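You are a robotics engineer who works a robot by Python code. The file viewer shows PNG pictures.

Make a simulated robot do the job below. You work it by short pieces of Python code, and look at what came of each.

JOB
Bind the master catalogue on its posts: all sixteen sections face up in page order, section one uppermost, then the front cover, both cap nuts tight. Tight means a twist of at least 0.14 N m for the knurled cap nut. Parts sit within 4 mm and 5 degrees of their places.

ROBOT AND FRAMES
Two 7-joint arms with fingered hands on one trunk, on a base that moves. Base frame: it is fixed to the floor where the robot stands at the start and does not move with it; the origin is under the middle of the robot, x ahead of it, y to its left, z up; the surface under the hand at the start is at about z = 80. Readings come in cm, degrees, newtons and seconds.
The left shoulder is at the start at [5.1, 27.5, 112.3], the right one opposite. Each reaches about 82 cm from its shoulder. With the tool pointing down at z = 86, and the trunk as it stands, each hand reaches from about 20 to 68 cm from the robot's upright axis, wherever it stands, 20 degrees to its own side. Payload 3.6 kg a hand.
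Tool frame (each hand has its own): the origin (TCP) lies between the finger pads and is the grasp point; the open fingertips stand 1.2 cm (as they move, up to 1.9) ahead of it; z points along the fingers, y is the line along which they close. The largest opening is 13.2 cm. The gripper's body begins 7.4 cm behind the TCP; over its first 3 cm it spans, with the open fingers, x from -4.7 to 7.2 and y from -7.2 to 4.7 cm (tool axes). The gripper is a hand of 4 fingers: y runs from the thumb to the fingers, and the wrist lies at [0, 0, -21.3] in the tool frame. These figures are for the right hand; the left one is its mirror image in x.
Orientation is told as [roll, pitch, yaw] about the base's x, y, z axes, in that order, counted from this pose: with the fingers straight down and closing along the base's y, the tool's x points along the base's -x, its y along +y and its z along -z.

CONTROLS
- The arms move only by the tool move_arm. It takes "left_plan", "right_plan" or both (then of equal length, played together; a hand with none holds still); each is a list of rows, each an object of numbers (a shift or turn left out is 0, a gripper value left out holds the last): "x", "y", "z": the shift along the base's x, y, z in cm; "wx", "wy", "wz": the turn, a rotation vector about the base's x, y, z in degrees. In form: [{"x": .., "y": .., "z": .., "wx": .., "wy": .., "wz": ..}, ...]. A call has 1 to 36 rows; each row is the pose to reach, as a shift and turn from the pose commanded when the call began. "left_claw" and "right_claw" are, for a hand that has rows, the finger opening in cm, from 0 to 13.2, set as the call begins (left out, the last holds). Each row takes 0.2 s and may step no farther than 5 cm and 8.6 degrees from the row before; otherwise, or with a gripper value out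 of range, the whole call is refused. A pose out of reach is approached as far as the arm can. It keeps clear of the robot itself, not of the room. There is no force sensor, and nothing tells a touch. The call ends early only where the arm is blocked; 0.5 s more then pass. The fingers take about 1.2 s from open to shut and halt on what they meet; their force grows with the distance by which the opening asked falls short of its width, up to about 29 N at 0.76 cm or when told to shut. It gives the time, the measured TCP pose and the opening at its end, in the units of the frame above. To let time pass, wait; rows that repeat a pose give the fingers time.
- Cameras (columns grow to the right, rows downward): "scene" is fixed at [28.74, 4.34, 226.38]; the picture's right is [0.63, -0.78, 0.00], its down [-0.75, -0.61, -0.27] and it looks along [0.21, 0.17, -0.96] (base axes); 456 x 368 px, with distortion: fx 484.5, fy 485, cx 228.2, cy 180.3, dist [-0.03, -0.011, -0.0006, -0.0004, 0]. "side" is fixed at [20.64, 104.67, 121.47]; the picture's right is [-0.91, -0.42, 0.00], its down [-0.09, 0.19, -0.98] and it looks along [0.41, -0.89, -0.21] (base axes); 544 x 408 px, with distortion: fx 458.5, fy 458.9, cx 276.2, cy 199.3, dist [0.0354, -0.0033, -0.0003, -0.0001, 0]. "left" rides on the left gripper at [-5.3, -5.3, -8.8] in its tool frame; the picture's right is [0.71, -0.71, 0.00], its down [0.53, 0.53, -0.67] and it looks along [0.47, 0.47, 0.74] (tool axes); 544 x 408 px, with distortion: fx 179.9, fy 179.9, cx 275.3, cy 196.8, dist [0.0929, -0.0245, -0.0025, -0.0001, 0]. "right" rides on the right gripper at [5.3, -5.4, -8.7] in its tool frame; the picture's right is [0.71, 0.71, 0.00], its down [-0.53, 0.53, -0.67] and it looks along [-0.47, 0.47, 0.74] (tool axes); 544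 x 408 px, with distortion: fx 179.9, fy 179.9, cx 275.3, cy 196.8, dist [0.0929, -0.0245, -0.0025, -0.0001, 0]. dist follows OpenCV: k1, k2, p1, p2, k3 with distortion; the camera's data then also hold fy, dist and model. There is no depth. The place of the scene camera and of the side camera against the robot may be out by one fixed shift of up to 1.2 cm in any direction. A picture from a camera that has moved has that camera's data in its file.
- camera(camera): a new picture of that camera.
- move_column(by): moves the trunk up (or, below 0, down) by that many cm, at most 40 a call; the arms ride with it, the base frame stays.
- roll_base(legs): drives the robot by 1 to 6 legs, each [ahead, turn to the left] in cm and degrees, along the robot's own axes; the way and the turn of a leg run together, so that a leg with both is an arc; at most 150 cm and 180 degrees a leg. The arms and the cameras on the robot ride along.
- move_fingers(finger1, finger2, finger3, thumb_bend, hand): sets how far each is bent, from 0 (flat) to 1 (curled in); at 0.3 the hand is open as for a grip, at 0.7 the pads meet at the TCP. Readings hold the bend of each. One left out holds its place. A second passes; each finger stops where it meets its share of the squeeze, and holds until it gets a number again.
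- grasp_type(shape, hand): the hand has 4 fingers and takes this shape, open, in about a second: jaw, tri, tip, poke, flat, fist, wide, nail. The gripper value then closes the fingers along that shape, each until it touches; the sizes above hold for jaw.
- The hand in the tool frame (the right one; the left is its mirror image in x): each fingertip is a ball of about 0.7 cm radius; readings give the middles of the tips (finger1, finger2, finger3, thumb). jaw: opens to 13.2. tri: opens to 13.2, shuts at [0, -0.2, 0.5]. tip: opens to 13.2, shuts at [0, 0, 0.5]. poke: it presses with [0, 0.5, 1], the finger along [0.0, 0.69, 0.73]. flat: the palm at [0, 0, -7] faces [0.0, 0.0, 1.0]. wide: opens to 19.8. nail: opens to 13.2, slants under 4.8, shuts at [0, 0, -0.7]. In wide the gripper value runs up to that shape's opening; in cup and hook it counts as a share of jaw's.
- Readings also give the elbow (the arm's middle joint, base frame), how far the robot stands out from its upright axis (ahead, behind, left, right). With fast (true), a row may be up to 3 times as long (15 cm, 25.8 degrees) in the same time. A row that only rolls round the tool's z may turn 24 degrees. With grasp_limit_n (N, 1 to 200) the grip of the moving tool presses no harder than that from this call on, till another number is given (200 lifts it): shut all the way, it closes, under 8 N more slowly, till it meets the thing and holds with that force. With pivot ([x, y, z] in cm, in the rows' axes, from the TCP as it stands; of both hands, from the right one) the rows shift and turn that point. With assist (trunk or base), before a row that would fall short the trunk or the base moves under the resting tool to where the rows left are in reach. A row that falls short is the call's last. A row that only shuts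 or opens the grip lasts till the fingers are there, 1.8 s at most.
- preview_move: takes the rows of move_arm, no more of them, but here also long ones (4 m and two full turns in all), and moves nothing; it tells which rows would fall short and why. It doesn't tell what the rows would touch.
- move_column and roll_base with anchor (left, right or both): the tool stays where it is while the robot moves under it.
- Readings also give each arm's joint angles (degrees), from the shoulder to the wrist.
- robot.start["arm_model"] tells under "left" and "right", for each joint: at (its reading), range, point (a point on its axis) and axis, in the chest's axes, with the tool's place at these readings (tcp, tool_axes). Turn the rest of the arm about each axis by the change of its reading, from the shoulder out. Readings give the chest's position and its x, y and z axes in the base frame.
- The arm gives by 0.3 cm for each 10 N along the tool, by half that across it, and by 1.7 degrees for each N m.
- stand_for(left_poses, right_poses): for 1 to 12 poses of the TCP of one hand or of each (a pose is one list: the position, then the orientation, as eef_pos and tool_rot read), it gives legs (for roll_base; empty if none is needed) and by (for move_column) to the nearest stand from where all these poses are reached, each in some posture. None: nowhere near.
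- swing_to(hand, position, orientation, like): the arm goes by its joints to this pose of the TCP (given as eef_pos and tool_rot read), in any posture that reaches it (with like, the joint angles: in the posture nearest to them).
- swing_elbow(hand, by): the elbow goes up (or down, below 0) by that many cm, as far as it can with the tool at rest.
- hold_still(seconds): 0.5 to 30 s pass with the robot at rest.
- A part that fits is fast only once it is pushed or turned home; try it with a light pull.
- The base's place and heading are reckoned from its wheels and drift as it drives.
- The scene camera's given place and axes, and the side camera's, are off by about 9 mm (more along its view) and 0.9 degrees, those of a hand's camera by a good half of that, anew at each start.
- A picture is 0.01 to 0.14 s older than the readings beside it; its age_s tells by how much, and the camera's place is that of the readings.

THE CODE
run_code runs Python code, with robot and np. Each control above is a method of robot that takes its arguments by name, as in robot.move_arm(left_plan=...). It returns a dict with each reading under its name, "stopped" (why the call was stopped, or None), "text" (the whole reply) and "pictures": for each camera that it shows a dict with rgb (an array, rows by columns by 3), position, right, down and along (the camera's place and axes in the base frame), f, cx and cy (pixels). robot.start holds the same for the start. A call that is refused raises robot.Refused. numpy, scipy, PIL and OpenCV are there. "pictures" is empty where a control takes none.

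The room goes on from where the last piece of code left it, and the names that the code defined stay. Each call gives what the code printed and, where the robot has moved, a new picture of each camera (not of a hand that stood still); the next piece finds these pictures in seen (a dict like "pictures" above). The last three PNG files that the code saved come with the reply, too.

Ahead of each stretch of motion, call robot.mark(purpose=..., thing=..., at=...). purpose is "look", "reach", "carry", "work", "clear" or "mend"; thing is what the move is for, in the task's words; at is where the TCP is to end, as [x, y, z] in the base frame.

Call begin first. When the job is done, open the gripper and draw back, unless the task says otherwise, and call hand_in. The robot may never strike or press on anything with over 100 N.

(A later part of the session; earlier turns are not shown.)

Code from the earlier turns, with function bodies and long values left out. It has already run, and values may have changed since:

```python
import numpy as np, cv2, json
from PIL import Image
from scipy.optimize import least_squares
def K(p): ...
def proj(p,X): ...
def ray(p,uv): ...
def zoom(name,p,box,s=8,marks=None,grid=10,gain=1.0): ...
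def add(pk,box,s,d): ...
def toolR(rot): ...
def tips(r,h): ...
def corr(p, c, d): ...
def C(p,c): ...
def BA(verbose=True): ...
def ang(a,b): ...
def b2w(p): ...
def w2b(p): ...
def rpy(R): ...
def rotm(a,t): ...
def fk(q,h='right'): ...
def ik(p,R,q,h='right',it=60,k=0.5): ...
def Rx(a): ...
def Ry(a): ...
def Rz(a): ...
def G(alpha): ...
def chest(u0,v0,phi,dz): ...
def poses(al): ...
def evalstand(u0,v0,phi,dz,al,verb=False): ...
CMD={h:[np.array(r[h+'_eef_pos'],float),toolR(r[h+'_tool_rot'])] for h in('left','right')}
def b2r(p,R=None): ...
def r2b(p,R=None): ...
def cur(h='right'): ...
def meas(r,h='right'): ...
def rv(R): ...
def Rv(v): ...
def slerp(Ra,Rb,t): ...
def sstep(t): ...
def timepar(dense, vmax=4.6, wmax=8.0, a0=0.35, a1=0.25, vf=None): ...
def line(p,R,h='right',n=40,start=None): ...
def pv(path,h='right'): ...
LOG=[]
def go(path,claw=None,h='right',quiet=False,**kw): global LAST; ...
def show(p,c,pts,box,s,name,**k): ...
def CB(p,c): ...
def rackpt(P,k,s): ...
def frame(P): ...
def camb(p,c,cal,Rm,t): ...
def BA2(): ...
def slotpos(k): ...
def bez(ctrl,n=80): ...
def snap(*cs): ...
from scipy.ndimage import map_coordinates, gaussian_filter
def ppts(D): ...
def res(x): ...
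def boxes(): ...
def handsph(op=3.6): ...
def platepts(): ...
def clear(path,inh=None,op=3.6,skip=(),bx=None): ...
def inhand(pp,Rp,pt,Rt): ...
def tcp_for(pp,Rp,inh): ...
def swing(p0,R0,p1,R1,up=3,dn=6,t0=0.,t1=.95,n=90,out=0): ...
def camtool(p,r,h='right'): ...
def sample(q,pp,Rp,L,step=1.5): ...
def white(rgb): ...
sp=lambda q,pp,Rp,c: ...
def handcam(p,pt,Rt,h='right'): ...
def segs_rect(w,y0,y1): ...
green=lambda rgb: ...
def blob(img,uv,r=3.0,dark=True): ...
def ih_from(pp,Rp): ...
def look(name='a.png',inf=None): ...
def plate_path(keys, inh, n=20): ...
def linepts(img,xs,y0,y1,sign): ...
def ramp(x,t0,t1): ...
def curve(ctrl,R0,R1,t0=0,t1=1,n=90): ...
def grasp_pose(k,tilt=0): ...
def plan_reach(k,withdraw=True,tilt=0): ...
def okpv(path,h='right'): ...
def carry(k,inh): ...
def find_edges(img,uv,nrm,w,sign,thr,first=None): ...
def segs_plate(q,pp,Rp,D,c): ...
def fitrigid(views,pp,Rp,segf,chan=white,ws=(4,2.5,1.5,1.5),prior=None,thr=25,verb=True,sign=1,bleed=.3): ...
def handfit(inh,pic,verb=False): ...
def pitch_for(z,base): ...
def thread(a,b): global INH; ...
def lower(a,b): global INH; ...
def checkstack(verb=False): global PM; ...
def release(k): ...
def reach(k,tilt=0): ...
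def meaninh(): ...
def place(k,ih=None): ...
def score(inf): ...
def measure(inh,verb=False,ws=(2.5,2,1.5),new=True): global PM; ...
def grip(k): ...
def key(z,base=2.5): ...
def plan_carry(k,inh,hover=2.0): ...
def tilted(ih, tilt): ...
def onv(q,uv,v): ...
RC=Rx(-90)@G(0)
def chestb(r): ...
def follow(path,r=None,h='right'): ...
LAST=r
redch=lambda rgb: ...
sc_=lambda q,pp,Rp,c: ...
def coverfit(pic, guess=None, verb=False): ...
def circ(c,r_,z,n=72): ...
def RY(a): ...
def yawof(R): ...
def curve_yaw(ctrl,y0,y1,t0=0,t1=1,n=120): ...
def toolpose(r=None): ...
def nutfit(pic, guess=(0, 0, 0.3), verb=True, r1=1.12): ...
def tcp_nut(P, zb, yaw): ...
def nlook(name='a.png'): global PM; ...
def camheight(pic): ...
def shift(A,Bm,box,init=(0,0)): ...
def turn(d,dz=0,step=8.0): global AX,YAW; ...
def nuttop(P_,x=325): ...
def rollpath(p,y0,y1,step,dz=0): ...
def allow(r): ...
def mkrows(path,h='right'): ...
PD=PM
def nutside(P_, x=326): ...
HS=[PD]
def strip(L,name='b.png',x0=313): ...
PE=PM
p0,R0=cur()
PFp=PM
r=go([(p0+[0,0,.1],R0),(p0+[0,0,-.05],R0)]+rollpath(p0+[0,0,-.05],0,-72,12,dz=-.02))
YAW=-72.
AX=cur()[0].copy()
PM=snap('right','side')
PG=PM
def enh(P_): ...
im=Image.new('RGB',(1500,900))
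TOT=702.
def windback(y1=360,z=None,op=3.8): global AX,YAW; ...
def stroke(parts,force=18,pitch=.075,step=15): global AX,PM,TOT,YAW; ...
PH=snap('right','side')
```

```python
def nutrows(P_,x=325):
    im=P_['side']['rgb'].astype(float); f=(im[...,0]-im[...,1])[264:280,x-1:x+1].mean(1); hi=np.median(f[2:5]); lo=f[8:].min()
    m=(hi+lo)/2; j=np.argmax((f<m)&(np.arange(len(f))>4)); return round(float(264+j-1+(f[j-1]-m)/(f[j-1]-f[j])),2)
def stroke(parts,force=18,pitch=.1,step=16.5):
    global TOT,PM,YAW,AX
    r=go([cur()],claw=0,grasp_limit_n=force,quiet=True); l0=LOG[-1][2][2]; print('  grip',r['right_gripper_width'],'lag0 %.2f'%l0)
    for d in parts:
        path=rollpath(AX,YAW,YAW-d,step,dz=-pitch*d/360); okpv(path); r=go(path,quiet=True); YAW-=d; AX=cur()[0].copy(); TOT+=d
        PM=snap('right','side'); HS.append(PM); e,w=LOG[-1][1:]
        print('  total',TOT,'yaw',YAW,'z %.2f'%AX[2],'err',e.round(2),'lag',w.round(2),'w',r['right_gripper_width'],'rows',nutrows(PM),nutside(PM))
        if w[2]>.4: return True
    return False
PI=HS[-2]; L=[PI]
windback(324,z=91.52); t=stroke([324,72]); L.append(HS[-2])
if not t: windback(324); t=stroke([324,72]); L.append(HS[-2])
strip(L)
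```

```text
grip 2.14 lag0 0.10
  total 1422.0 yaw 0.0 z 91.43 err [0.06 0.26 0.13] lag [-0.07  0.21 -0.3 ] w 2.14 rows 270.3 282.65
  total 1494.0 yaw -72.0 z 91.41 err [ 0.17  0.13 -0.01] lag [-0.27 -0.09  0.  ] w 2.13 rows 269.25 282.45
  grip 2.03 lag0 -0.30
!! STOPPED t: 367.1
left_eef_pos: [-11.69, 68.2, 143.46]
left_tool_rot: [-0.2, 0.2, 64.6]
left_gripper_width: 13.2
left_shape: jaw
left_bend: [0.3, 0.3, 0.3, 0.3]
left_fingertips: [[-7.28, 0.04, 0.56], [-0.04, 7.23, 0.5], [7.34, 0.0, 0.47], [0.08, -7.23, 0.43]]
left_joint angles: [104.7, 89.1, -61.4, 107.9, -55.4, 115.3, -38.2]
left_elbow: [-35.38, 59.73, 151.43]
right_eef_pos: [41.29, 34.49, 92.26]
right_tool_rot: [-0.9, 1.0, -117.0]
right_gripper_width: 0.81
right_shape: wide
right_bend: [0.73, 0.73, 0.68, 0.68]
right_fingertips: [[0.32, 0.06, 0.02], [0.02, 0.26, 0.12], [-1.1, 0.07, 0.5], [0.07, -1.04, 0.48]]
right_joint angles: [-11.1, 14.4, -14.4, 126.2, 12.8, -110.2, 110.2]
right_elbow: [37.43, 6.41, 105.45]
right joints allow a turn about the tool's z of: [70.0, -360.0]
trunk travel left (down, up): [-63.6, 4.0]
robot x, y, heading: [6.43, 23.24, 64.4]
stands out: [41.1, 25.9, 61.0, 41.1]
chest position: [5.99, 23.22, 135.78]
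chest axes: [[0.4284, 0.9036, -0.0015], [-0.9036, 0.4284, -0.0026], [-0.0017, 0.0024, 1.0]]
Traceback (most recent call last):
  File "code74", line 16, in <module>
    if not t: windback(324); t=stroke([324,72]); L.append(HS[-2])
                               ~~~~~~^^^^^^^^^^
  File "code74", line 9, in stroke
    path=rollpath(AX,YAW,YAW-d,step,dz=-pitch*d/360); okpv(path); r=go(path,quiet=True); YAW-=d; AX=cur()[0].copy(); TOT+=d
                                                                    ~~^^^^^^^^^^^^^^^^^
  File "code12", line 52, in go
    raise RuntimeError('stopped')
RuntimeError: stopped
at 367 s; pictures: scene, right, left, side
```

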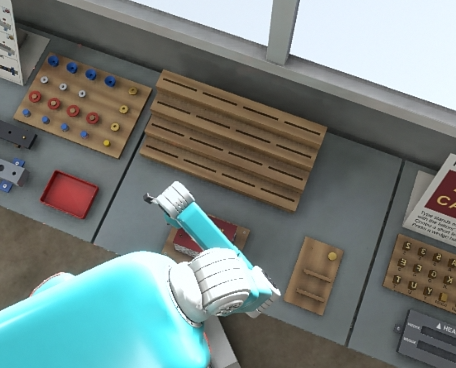

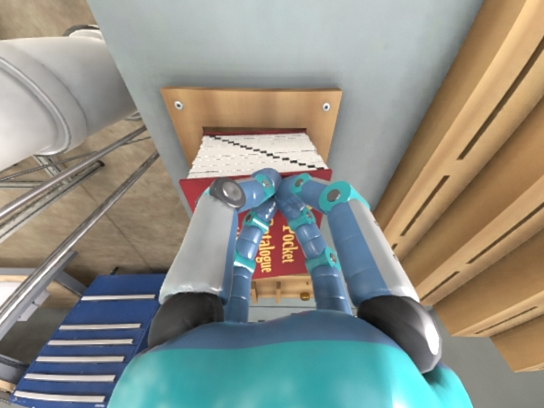

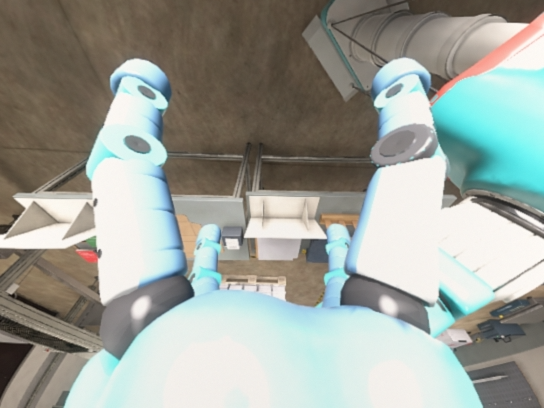

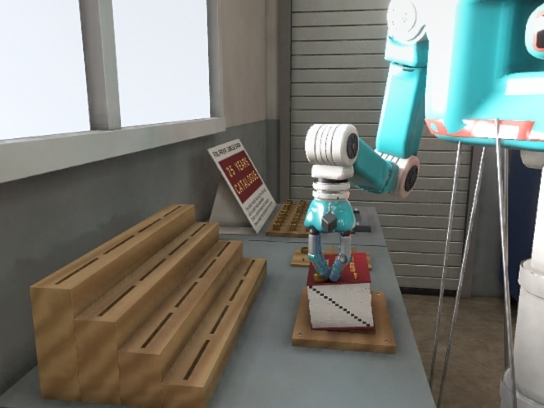

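```python
PM=snap('right','side','scene'); PX=PM
print(meas(LAST)[0],AX,r2b(tips(LAST,'right')))
im=Image.new('RGB',(1500,900))
im.paste(zoom(None,PM['side'],(288,235,400,355),7,gain=1.4),(0,0)); im.paste(zoom(None,HS[-1]['side'],(288,235,390,355),7,gain=1.4),(785,0)); im.save('a.png')
im=Image.new('RGB',(1500,800))
im.paste(zoom(None,PM['right'],(150,75,350,290),3.7),(0,0)); im.paste(zoom(None,PM['scene'],(150,185,255,285),7),(750,0)); im.save('b.png')
strip(L+[PM],'c.png',310)
```

```text
[50.264 20.191 92.26 ] [50.65 19.11 91.41] [[50.532 20.376 92.245]
 [50.463 20.025 92.136]
 [49.538 19.374 91.74 ]
 [49.577 20.986 91.798]]
at 367 s; pictures: a.png, b.png, c.png
```

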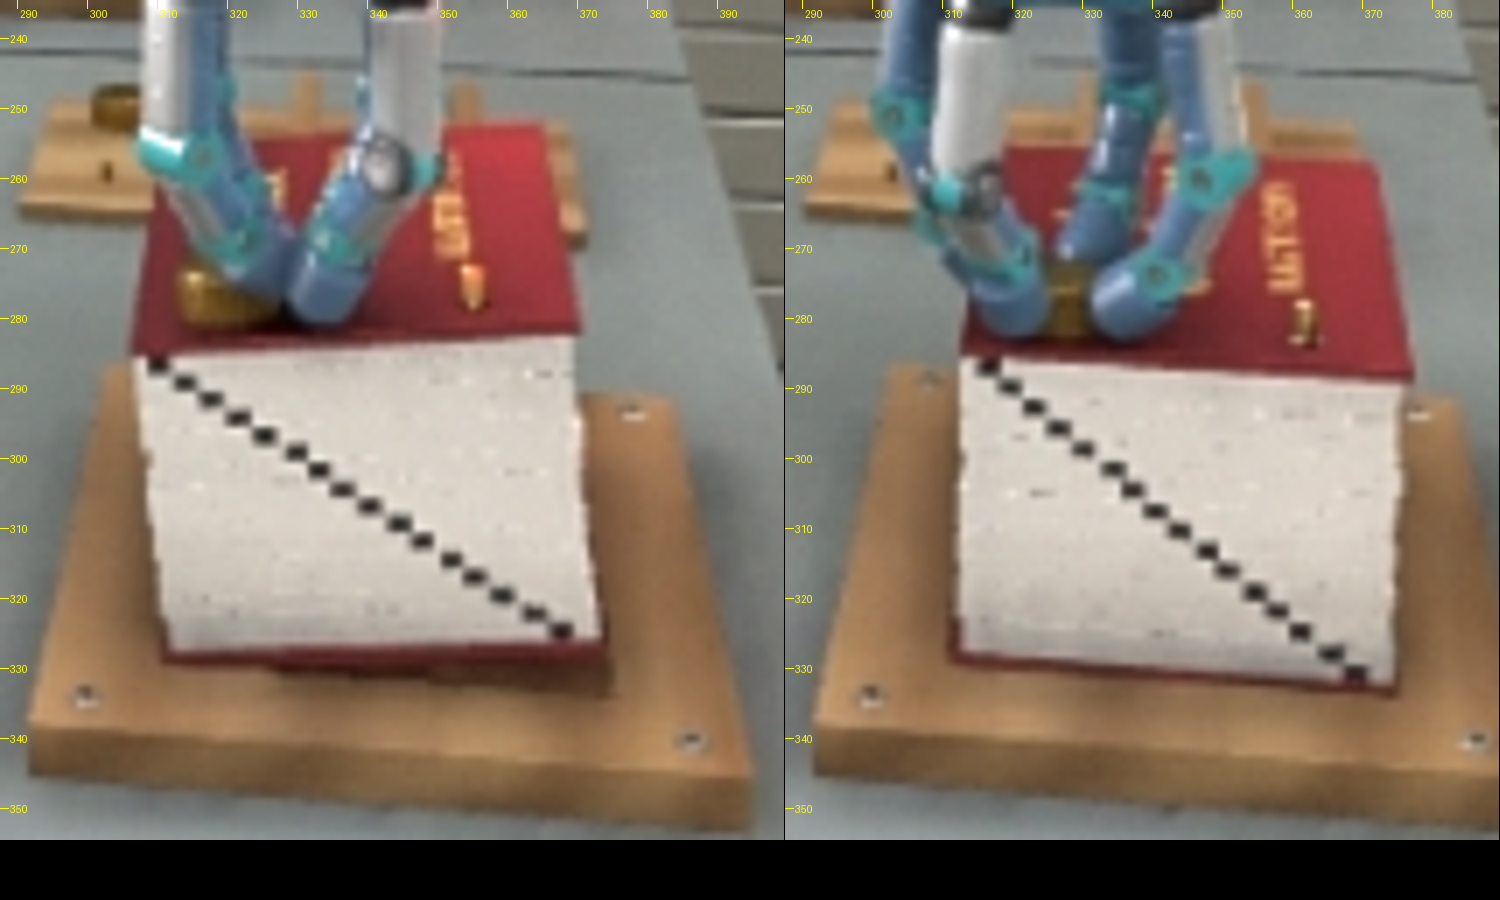

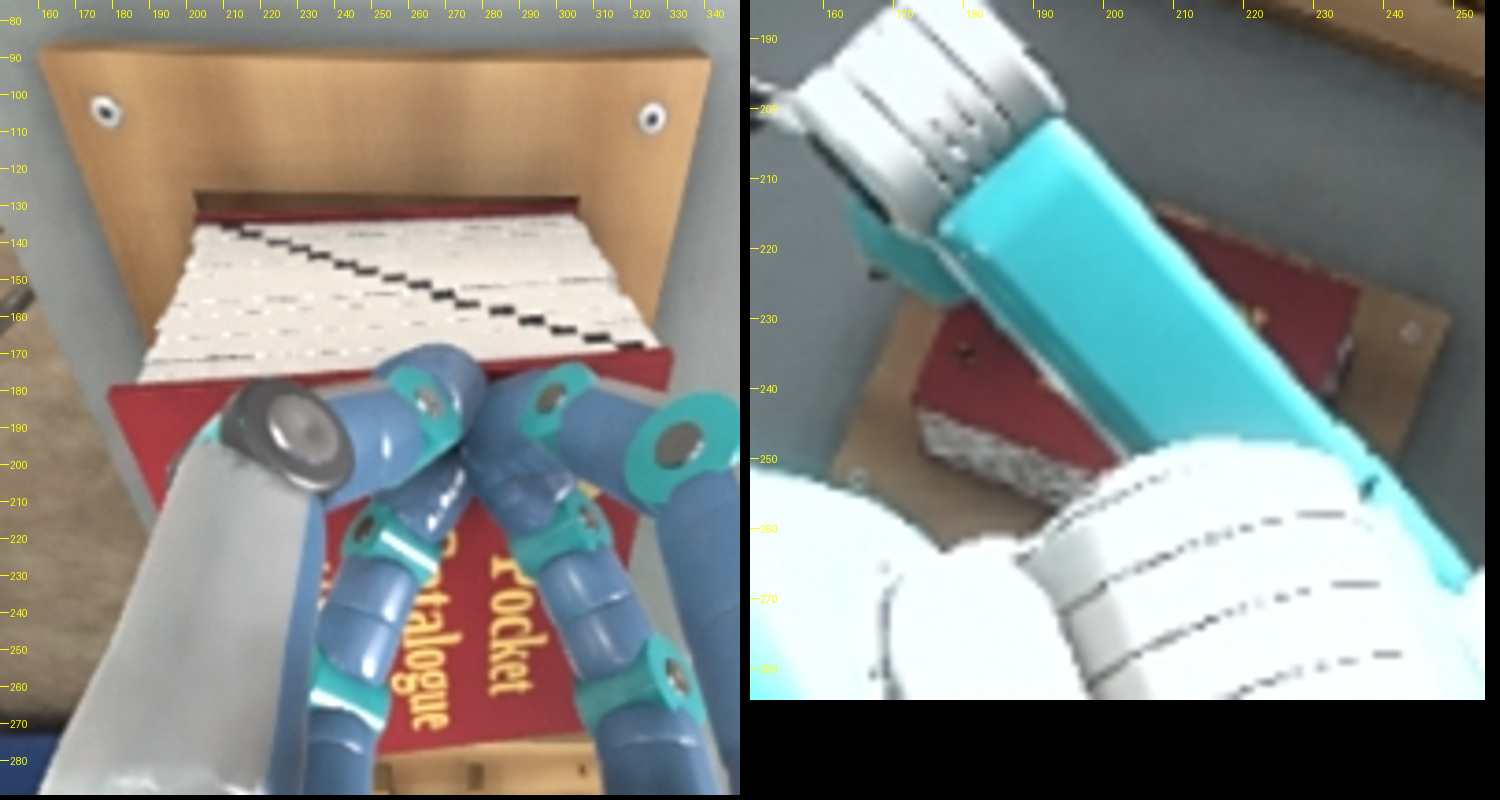

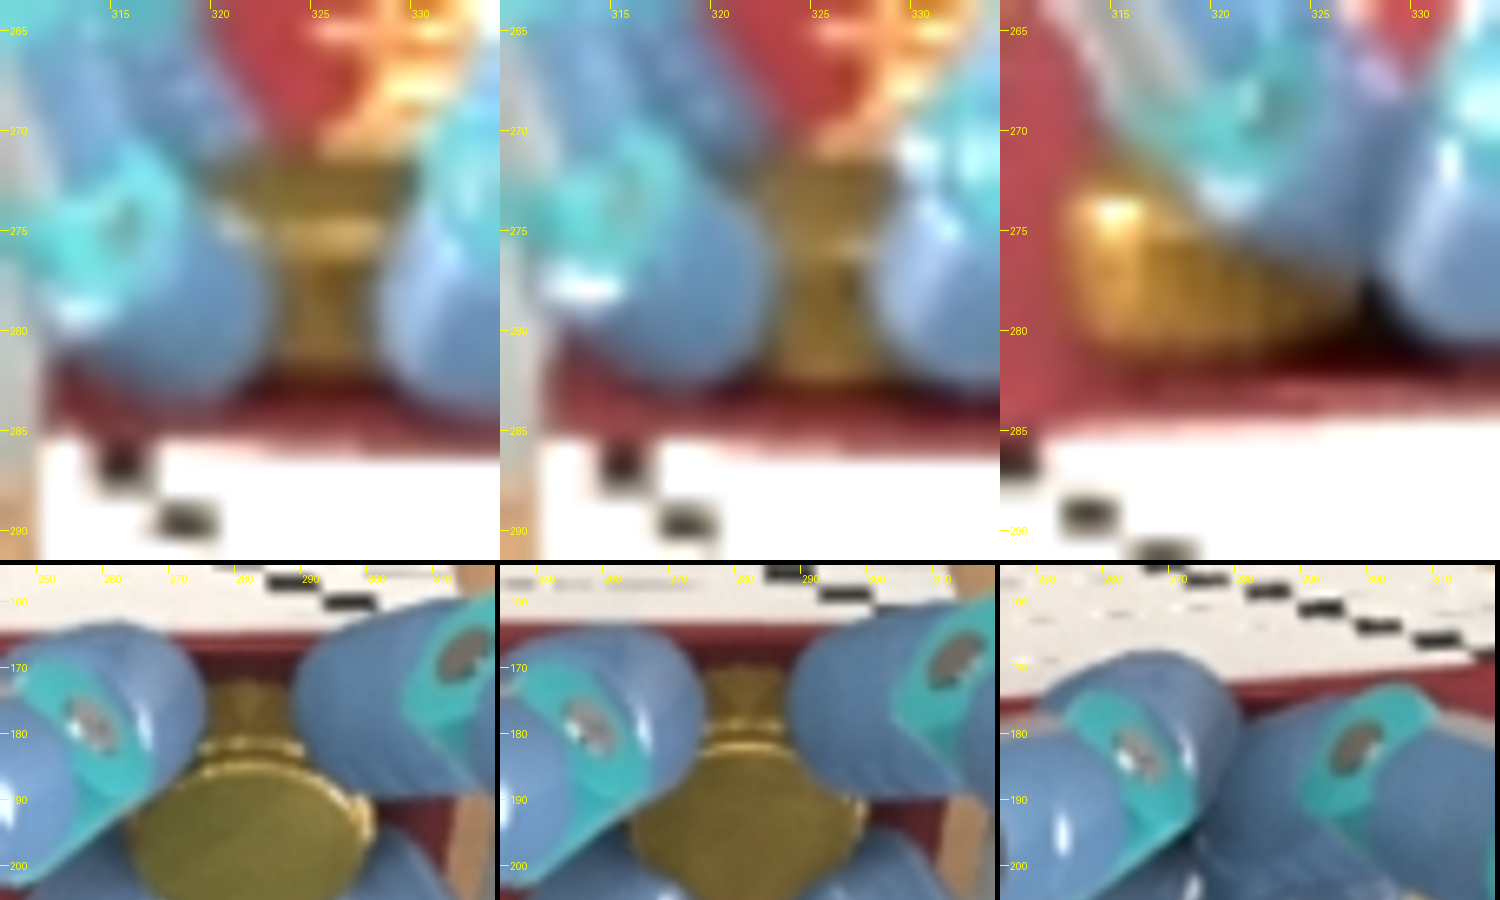

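```python
print(LAST['stopped'])
AX=np.array([50.65,19.11,91.41-.09]); YAW=0.; CMD['right']=list(b2r(AX,RY(0)))
robot.mark(purpose="mend",thing="catalogue tipped in its jig",at=list(b2r(AX+[-1.4,.9,1.2]).round(1)))
path=[(AX+np.array([-1.4,.9,1.2])*t,RY(0)) for t in np.linspace(0,1,10)[1:]]
r=robot.move_arm(right_plan=mkrows(path)); LAST=r; CMD['right']=list(b2r(*path[-1])); print(r['stopped'],meas(r)[0],path[-1][0],rv(meas(r)[1]@RC.T),r['right_fingertips'],r['chest position'],r['robot x, y, heading'])
PM=snap('right','side','scene')
im=Image.new('RGB',(1500,850))
im.paste(zoom(None,PM['side'],(288,235,400,355),7,gain=1.4),(0,0)); im.paste(zoom(None,PM['right'],(170,75,380,290),3.3),(790,0)); im.save('a.png')
print('stack vs before',shift(PE['side']['rgb'],PM['side']['rgb'],(312,288,342,335)),shift(PE['side']['rgb'],PM['side']['rgb'],(342,288,378,338)))
```

```text
None
None [49.193 20.127 92.63 ] [49.25 20.01 92.52] [ 0.212 -0.071 -0.098] [[0.26, -0.04, 0.31], [0.03, 0.18, 0.46], [-0.73, 0.01, 0.78], [-0.07, -0.76, 0.68]] [6.38, 22.88, 135.79] [6.43, 23.24, 64.4]
stack vs before [ 0.04  -0.043] [-0.024 -0.191]
at 370 s; pictures: scene, right, side, a.png
```

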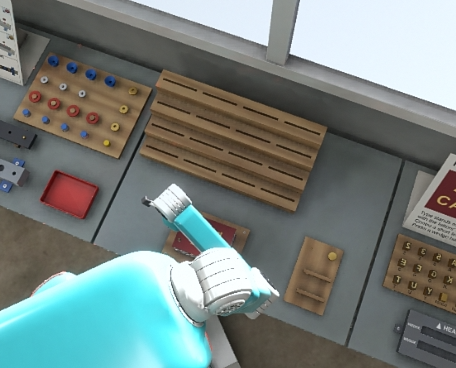

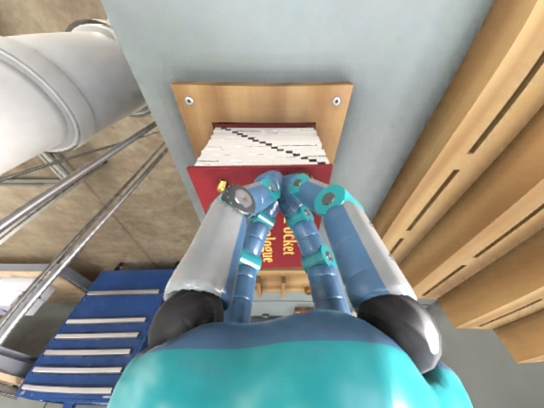

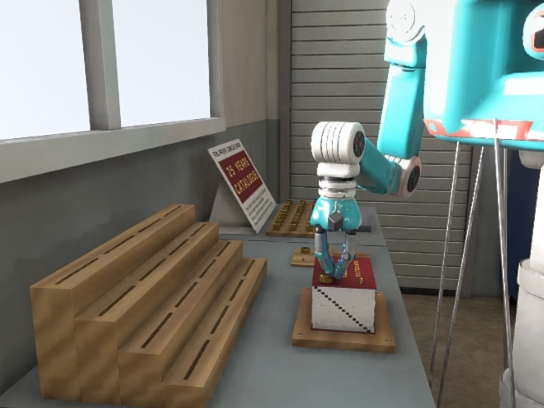

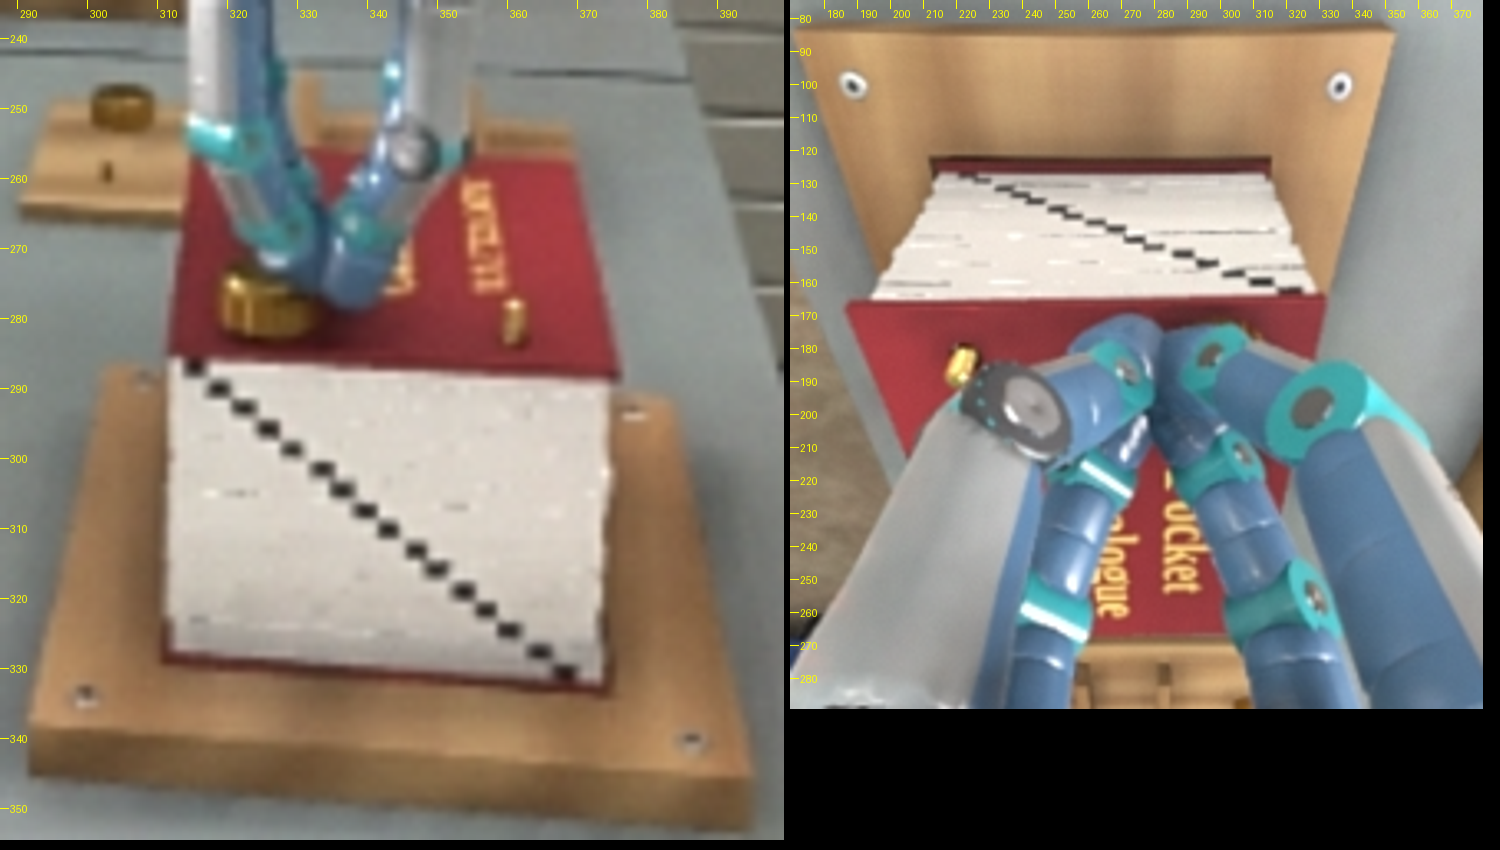

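```python
PY=PM
robot.mark(purpose="mend",thing="first cap nut",at=list(b2r([50.65,19.11,91.1]).round(1)))
p0,R0=cur(); c=np.array([50.67,19.13,91.08])
dense=curve_yaw([p0,p0+[0,0,.8],c+[0,0,2.6],c+[0,0,1.6]],0,60)+curve_yaw([c+[0,0,1.6],c],60,90)
path=timepar(dense,vmax=.7,a0=.5,a1=.4); okpv(path); r=go(path,claw=4.2); YAW=90.; AX=c.copy()
PM=snap('right','side'); PZ=PM
im=Image.new('RGB',(1500,700))
im.paste(zoom(None,PY['side'],(313,264,338,292),20,gain=2.2,grid=5),(0,0)); im.paste(zoom(None,PM['side'],(313,264,338,292),20,gain=2.2,grid=5),(500,0)); im.paste(zoom(None,PM['right'],(250,155,312,220),8),(1000,0)); im.save('a.png')
print(nutside(PY,324),nutside(PM),nutrows(PM))
```

```text
t 372.6 n 13 at [50.73 19.27 91.1 ] err [0.06 0.14 0.02] [-0.3 -0.1  0. ] w 4.14 q [-1.0, 40.3, -33.7, 125.3, 32.1, -97.9, 48.0]
282.35 282.78 270.56
at 373 s; pictures: scene, right, side, a.png
```

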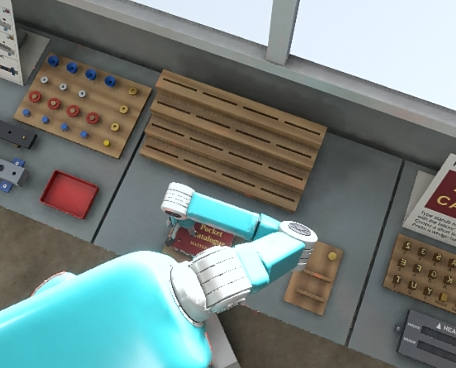

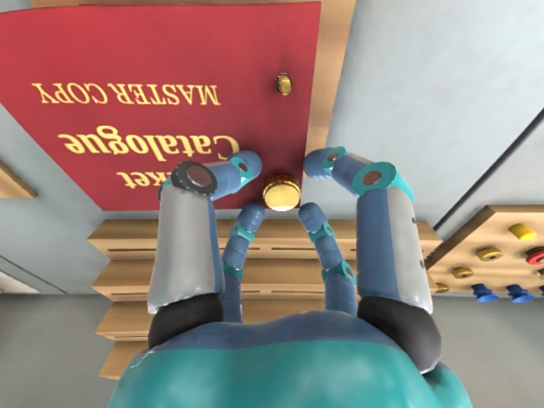

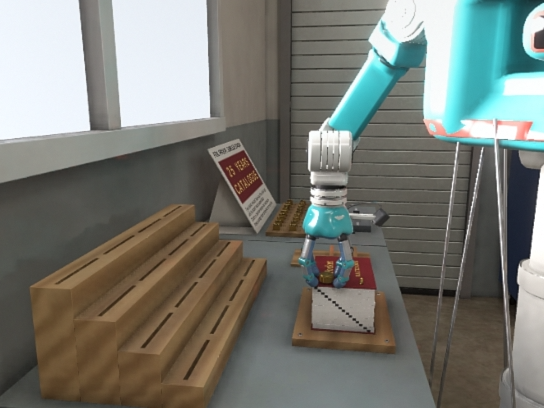

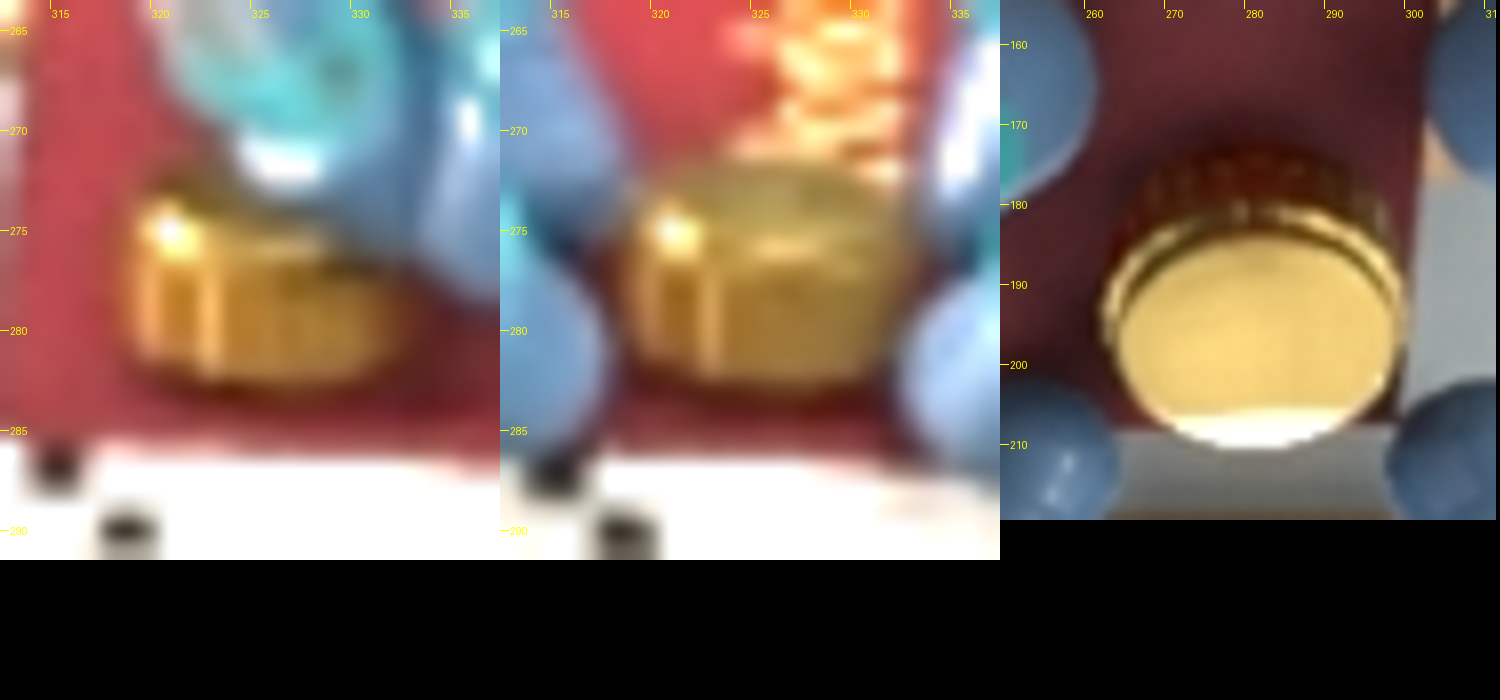

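```python
def scene_depth(q,uv):
    # rough static scene: cover top, jig, table, rack steps, floor
    d=ray(q,uv);o=q['position']; t=np.full(len(d),300.)
    Bx=[((42.25,5.5,80),(53.05,20.65,89.8)),((39.2,2.2,79),(56.2,24.3,81.6)),((35,-200,76),(95,300,80)),((-300,-300,-1),(300,300,0)),((95,-300,0),(96,300,300))]+[((65.8+5.77*i,-9,79),(71.57+5.77*i,43,84.35+4.22*i)) for i in range(4)]
    for lo,hi in Bx:
        with np.errstate(divide='ignore',invalid='ignore'):
            a=(np.array(lo)-o)/d;b=(np.array(hi)-o)/d
        t0=np.minimum(a,b).max(1);t1=np.maximum(a,b).min(1); m=(t0<t1)&(t0>0); t[m]=np.minimum(t[m],t0[m])
    return o+d*t[:,None]
HM=np.full((408,544),255,np.uint8); cv2.fillPoly(HM,[np.array([(95,408),(135,320),(145,170),(225,140),(345,140),(420,165),(455,330),(480,408)])],0); HM[:8]=0;HM[:,:8]=0;HM[:,-8:]=0;HM[300:]=0
def relpose(PA_,poseA,PB_,poseB):
    # how far the hand at B differs from its command, taking A as exact: returns shift (cm), turn (deg)
    qa=handcam(PA_,*poseA); ga=cv2.cvtColor(PA_['rgb'],cv2.COLOR_RGB2GRAY); gb=cv2.cvtColor(PB_['rgb'],cv2.COLOR_RGB2GRAY)
    Y,X=np.mgrid[0:408:1,0:544:1]; Xw=scene_depth(qa,np.c_[X.ravel(),Y.ravel()]); x=np.zeros(6)
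    nz=lambda g:np.clip(128+90*(g-gaussian_filter(g,6))/(np.sqrt(gaussian_filter((g-gaussian_filter(g,6))**2,8))+8)/2,0,255).astype(np.uint8)
    na,nb=nz(ga.astype(float)),nz(gb.astype(float))
    for it in range(2):
        qb=handcam(PB_,poseB[0]+x[:3],Rv(x[3:])@poseB[1]); cz=(Xw-qb['position'])@qb['along']; m=proj(qb,Xw).astype(np.float32); m[cz<.45*np.linalg.norm(Xw-qb['position'],axis=1)]=-10; m=m.reshape(408,544,2)
        wb=cv2.remap(nb,m[...,0],m[...,1],cv2.INTER_CUBIC); mk=cv2.erode(np.minimum(HM,cv2.remap(HM,m[...,0],m[...,1],cv2.INTER_NEAREST)),np.ones((11,11)))
        p0=cv2.goodFeaturesToTrack(ga,400,.004,5,mask=mk); p1,st,er=cv2.calcOpticalFlowPyrLK(na,wb,p0,None,winSize=(13,13),maxLevel=1)
        ok=st.ravel()==1; p0=p0[ok,0];p1=p1[ok,0]; Xs=scene_depth(qa,p0); U=np.c_[map_coordinates(m[...,0],[p1[:,1],p1[:,0]],order=1),map_coordinates(m[...,1],[p1[:,1],p1[:,0]],order=1)]
        s=least_squares(lambda y:(proj(handcam(PB_,poseB[0]+y[:3],Rv(y[3:])@poseB[1]),Xs)-U).ravel()/.25,x,loss='cauchy'); x=s.x
    return x,int((abs(s.fun)<2).sum()/2)
def shot(): 
    global PM
    PM=snap('right','side'); return PM,cur()
def rel(a,b,txt):
    x,n=relpose(a[0]['right'],a[1],b[0]['right'],b[1]); print('  %s: shift'%txt,x[:3].round(2),'turn',x[3:].round(2),n); return x
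robot.mark(purpose="work",thing="first cap nut",at=list(b2r(AX).round(1)))
s0=(PZ,cur())
r=go([cur()],claw=0,grasp_limit_n=18); print(r['right_fingertips']); s1=shot(); rel(s0,s1,'grip')
r=go(rollpath(AX,90,60,6)); YAW=60.; print(r['right_fingertips']); s2=shot(); rel(s1,s2,'turn')
im=Image.new('RGB',(1500,900))
for i,s_ in enumerate((s0,s1,s2)): im.paste(zoom(None,s_[0]['right'],(257,165,307,213),10),(500*i,0)); im.paste(zoom(None,enh(s_[0]),(257,170,307,212),10),(500*i,480))
im.save('a.png')
```

```text
t 373.3 n 1 at [50.76 19.31 91.11] err [0.09 0.18 0.03] [-0.1 -0.1 -0.3] w 2.75 q [-0.9, 40.3, -33.6, 125.2, 32.1, -98.0, 48.1]
[[2.02, 0.0, 0.47], [-0.04, 2.45, 0.54], [-2.0, -0.09, 0.48], [-0.05, -2.06, 0.49]]
  grip: shift [ 0.06  0.08 -0.01] turn [ 0.04 -0.03 -0.1 ] 204
t 374.8 n 5 at [50.49 19.18 91.15] err [-0.18  0.05  0.07] [-0.   0.5  0.4] w 2.29 q [-5.3, 33.3, -27.1, 125.0, 27.6, -102.0, 69.7]
[[1.66, 0.04, 0.52], [-0.01, 1.95, 0.29], [-1.5, 0.08, 0.4], [-0.06, -1.36, 0.48]]
  turn: shift [-0.27 -0.16  0.03] turn [0.45 0.4  1.42] 59
at 375 s; pictures: scene, right, side, a.png
```

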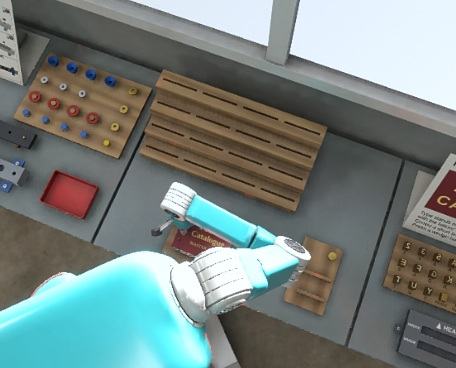

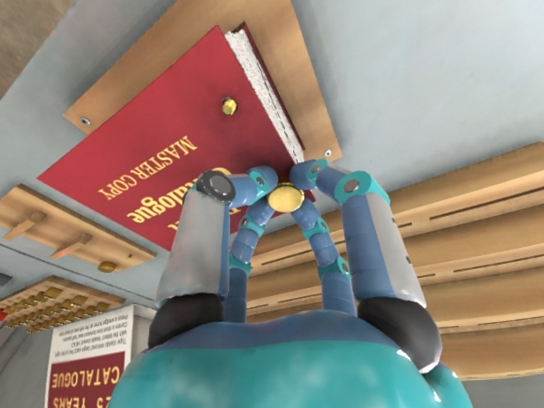

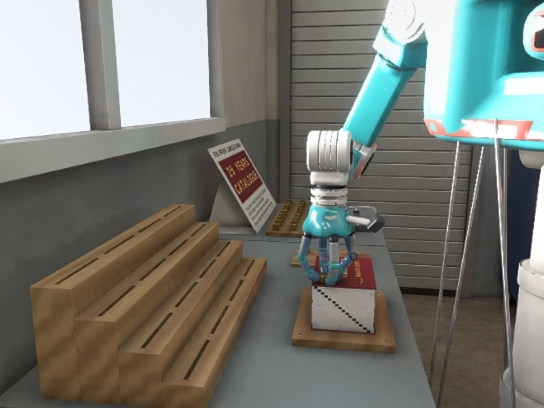

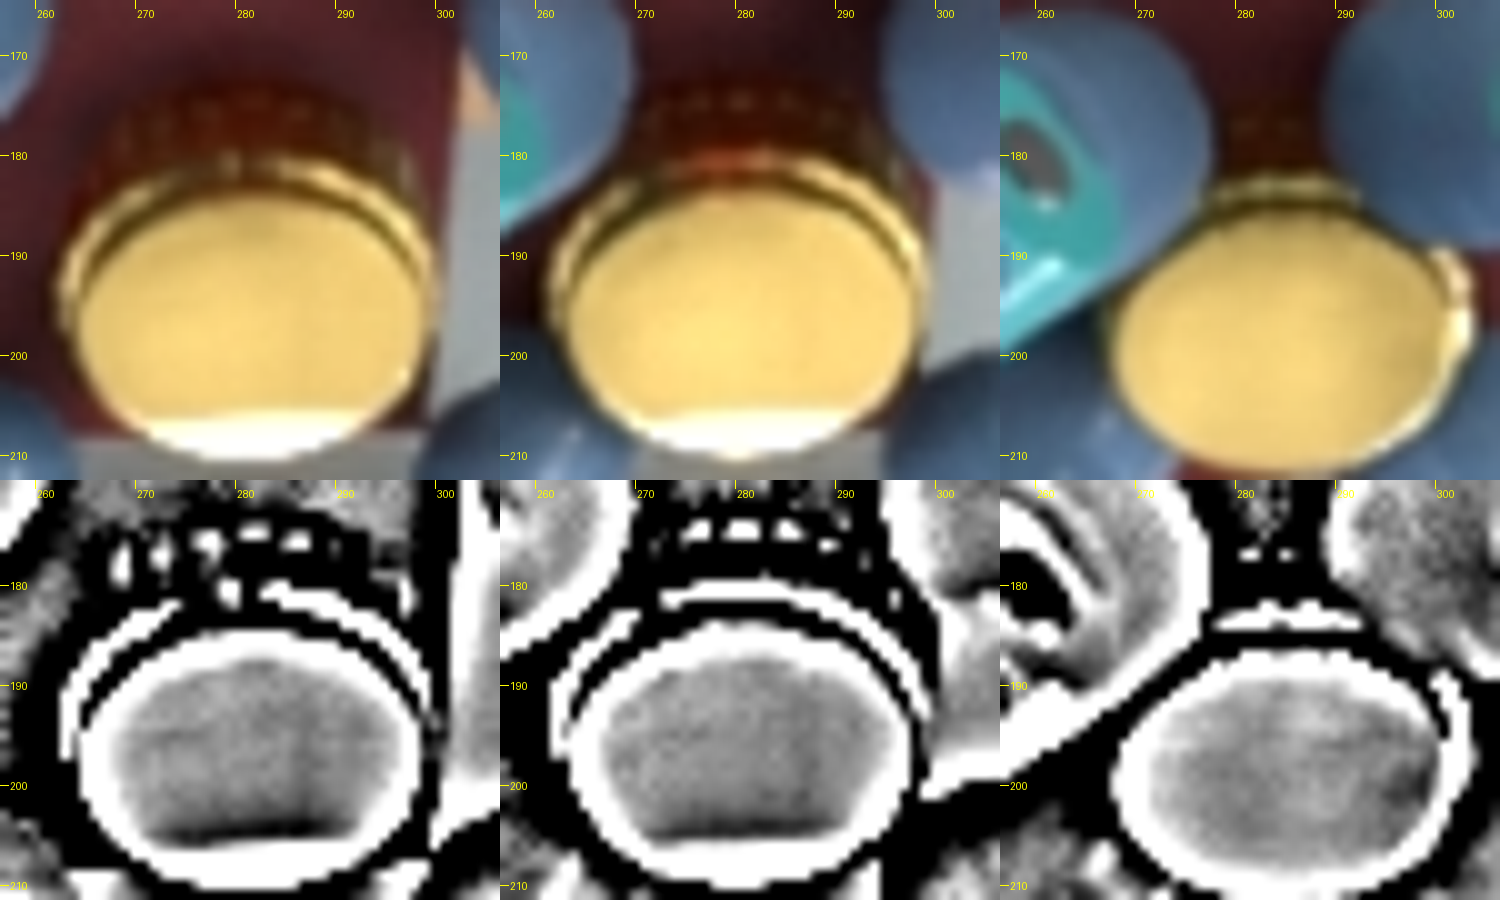

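```python
r=go([cur()],claw=3.6); s3=shot(); rel(s2,s3,'release')
AX=AX+[0,0,.2]
r=go([(AX,RY(60))]+rollpath(AX,60,90,15)); YAW=90.; s4=shot()
r=go([cur()],claw=0,grasp_limit_n=18); print(r['right_fingertips']); s5=shot(); rel(s4,s5,'grip')
im=Image.new('RGB',(1500,900))
for i,s_ in enumerate((s0,s4,s5)): im.paste(zoom(None,s_[0]['right'],(257,165,307,213),10,gain=1.5),(500*i,0)); im.paste(zoom(None,enh(s_[0]),(257,165,307,207),10),(500*i,480))
im.save('a.png')
strip([s0[0],s4[0],s5[0]])
```

```text
t 376.3 n 1 at [50.74 19.38 91.34] err [0.07 0.25 0.26] [ 0.2  0.1 -0.1] w 3.64 q [-5.2, 33.2, -26.8, 125.1, 27.5, -102.1, 70.0]
  release: shift [0.24 0.13 0.15] turn [ 0.13 -0.21 -0.48] 152
t 377.3 n 3 at [50.73 19.2  91.38] err [0.06 0.07 0.1 ] [-0.1  0.1  0.1] w 3.54 q [-0.7, 40.8, -33.9, 125.6, 32.8, -97.9, 48.3]
t 378.4 n 1 at [50.72 19.16 91.36] err [0.05 0.03 0.08] [-0.1  0.1 -0.1] w 1.85 q [-0.7, 40.8, -33.8, 125.6, 32.8, -98.0, 48.5]
[[1.66, 0.06, 0.51], [0.02, 1.72, 0.48], [-1.65, 0.01, 0.59], [0.07, -1.54, 0.53]]
  grip: shift [-0.01 -0.03 -0.  ] turn [-0.01  0.08 -0.3 ] 203
at 378 s; pictures: scene, right, side, a.png, b.png
```

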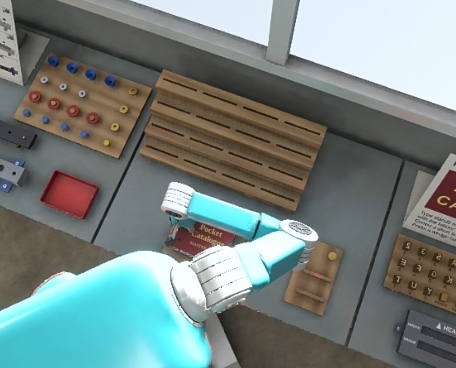

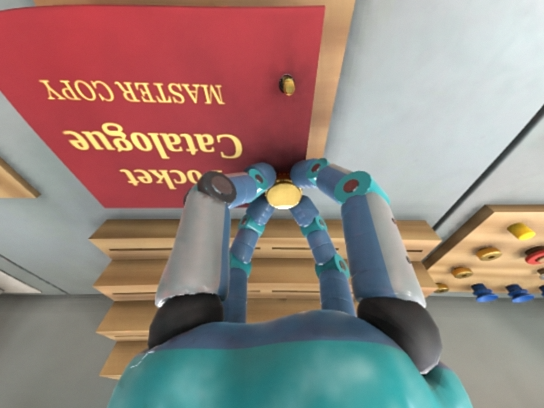

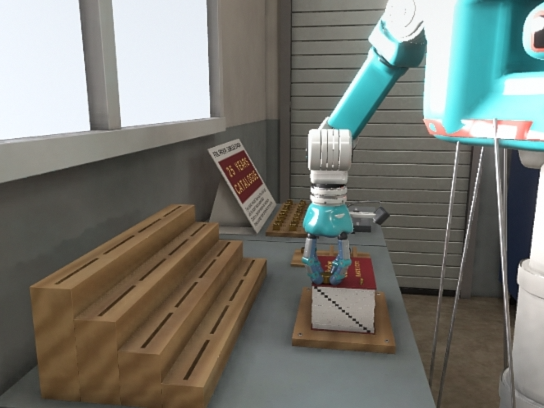

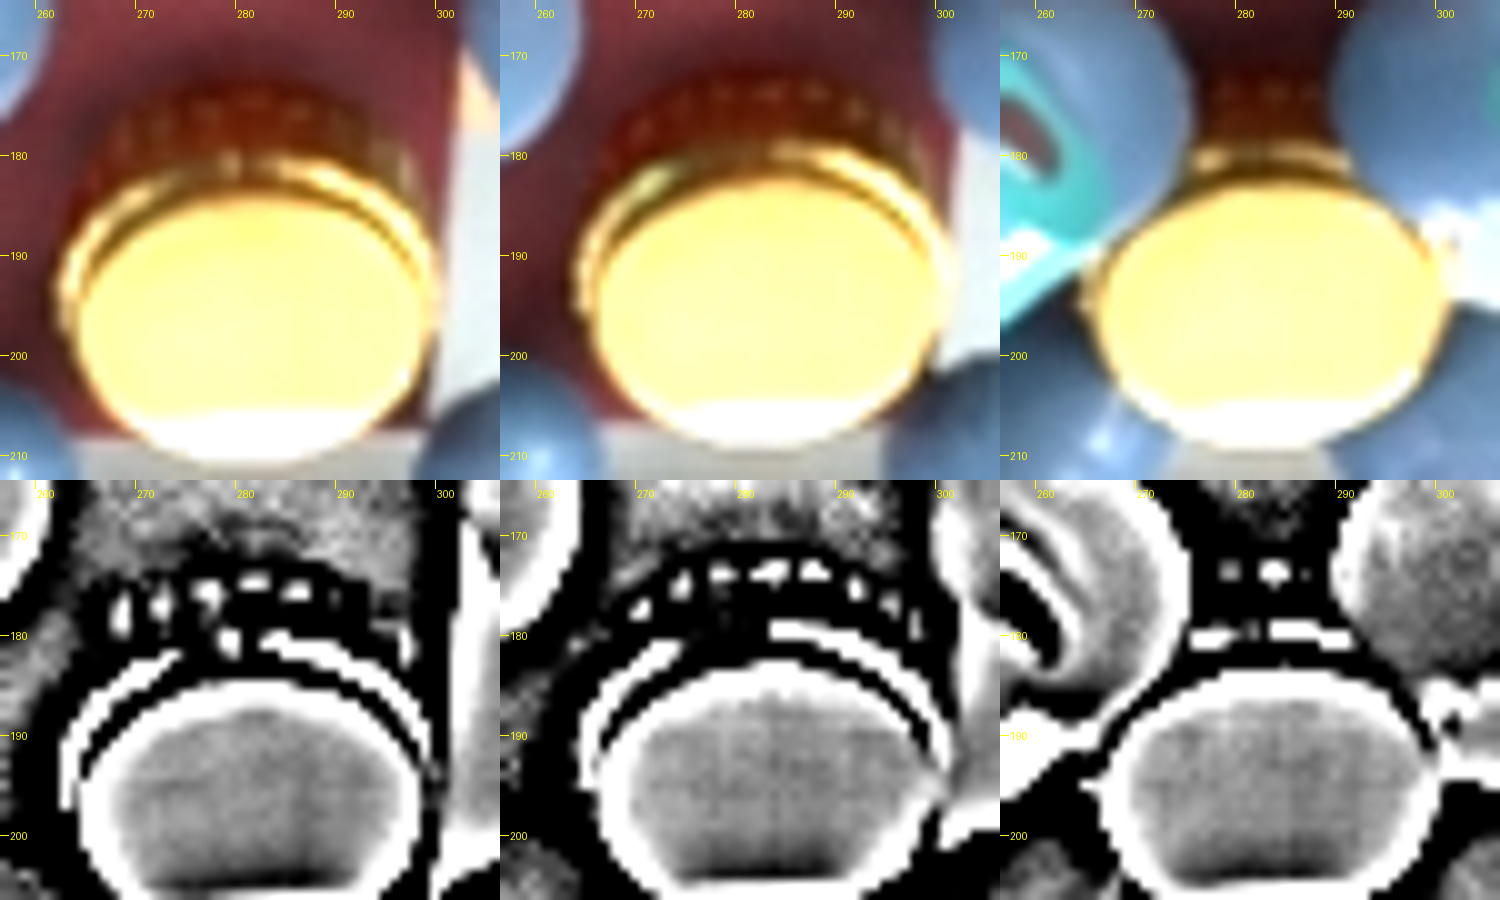

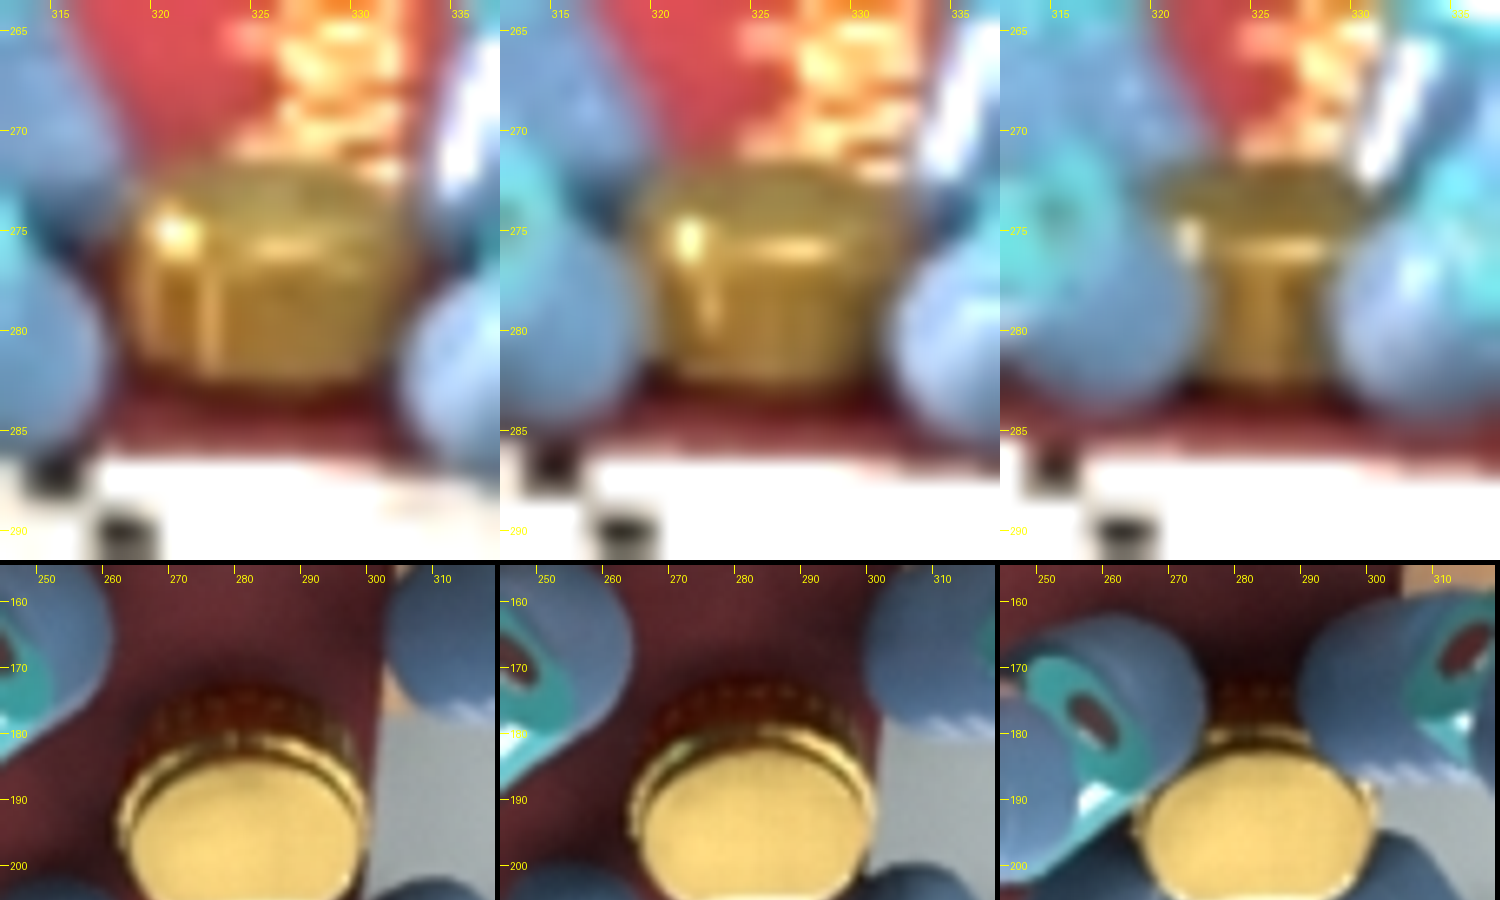

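```python
r=go(rollpath(AX,90,67.5,5.7)); YAW=67.5; print(r['right_fingertips']); s6=shot(); rel(s5,s6,'turn')
def knurl(L,name='a.png'):
    im=Image.new('RGB',(500*len(L),760))
    for i,s_ in enumerate(L): im.paste(zoom(None,s_[0]['right'],(266,165,299,190),15,gain=2.5,grid=5),(500*i,0)); im.paste(zoom(None,enh(s_[0]),(266,165,299,190),15,grid=5),(500*i,380))
    im.save(name)
knurl([s5,s6])
```

```text
t 379.6 n 4 at [50.65 19.17 91.36] err [-0.02  0.04  0.08] [-0.1  0.4  0.8] w 1.9 q [-4.0, 35.2, -28.5, 125.1, 29.3, -101.4, 64.0]
[[1.6, 0.0, 0.53], [0.06, 1.7, 0.51], [-1.55, -0.01, 0.49], [0.07, -1.54, 0.53]]
  turn: shift [-0.02  0.02 -0.04] turn [0.21 0.25 1.02] 92
at 380 s; pictures: scene, right, side, a.png
```

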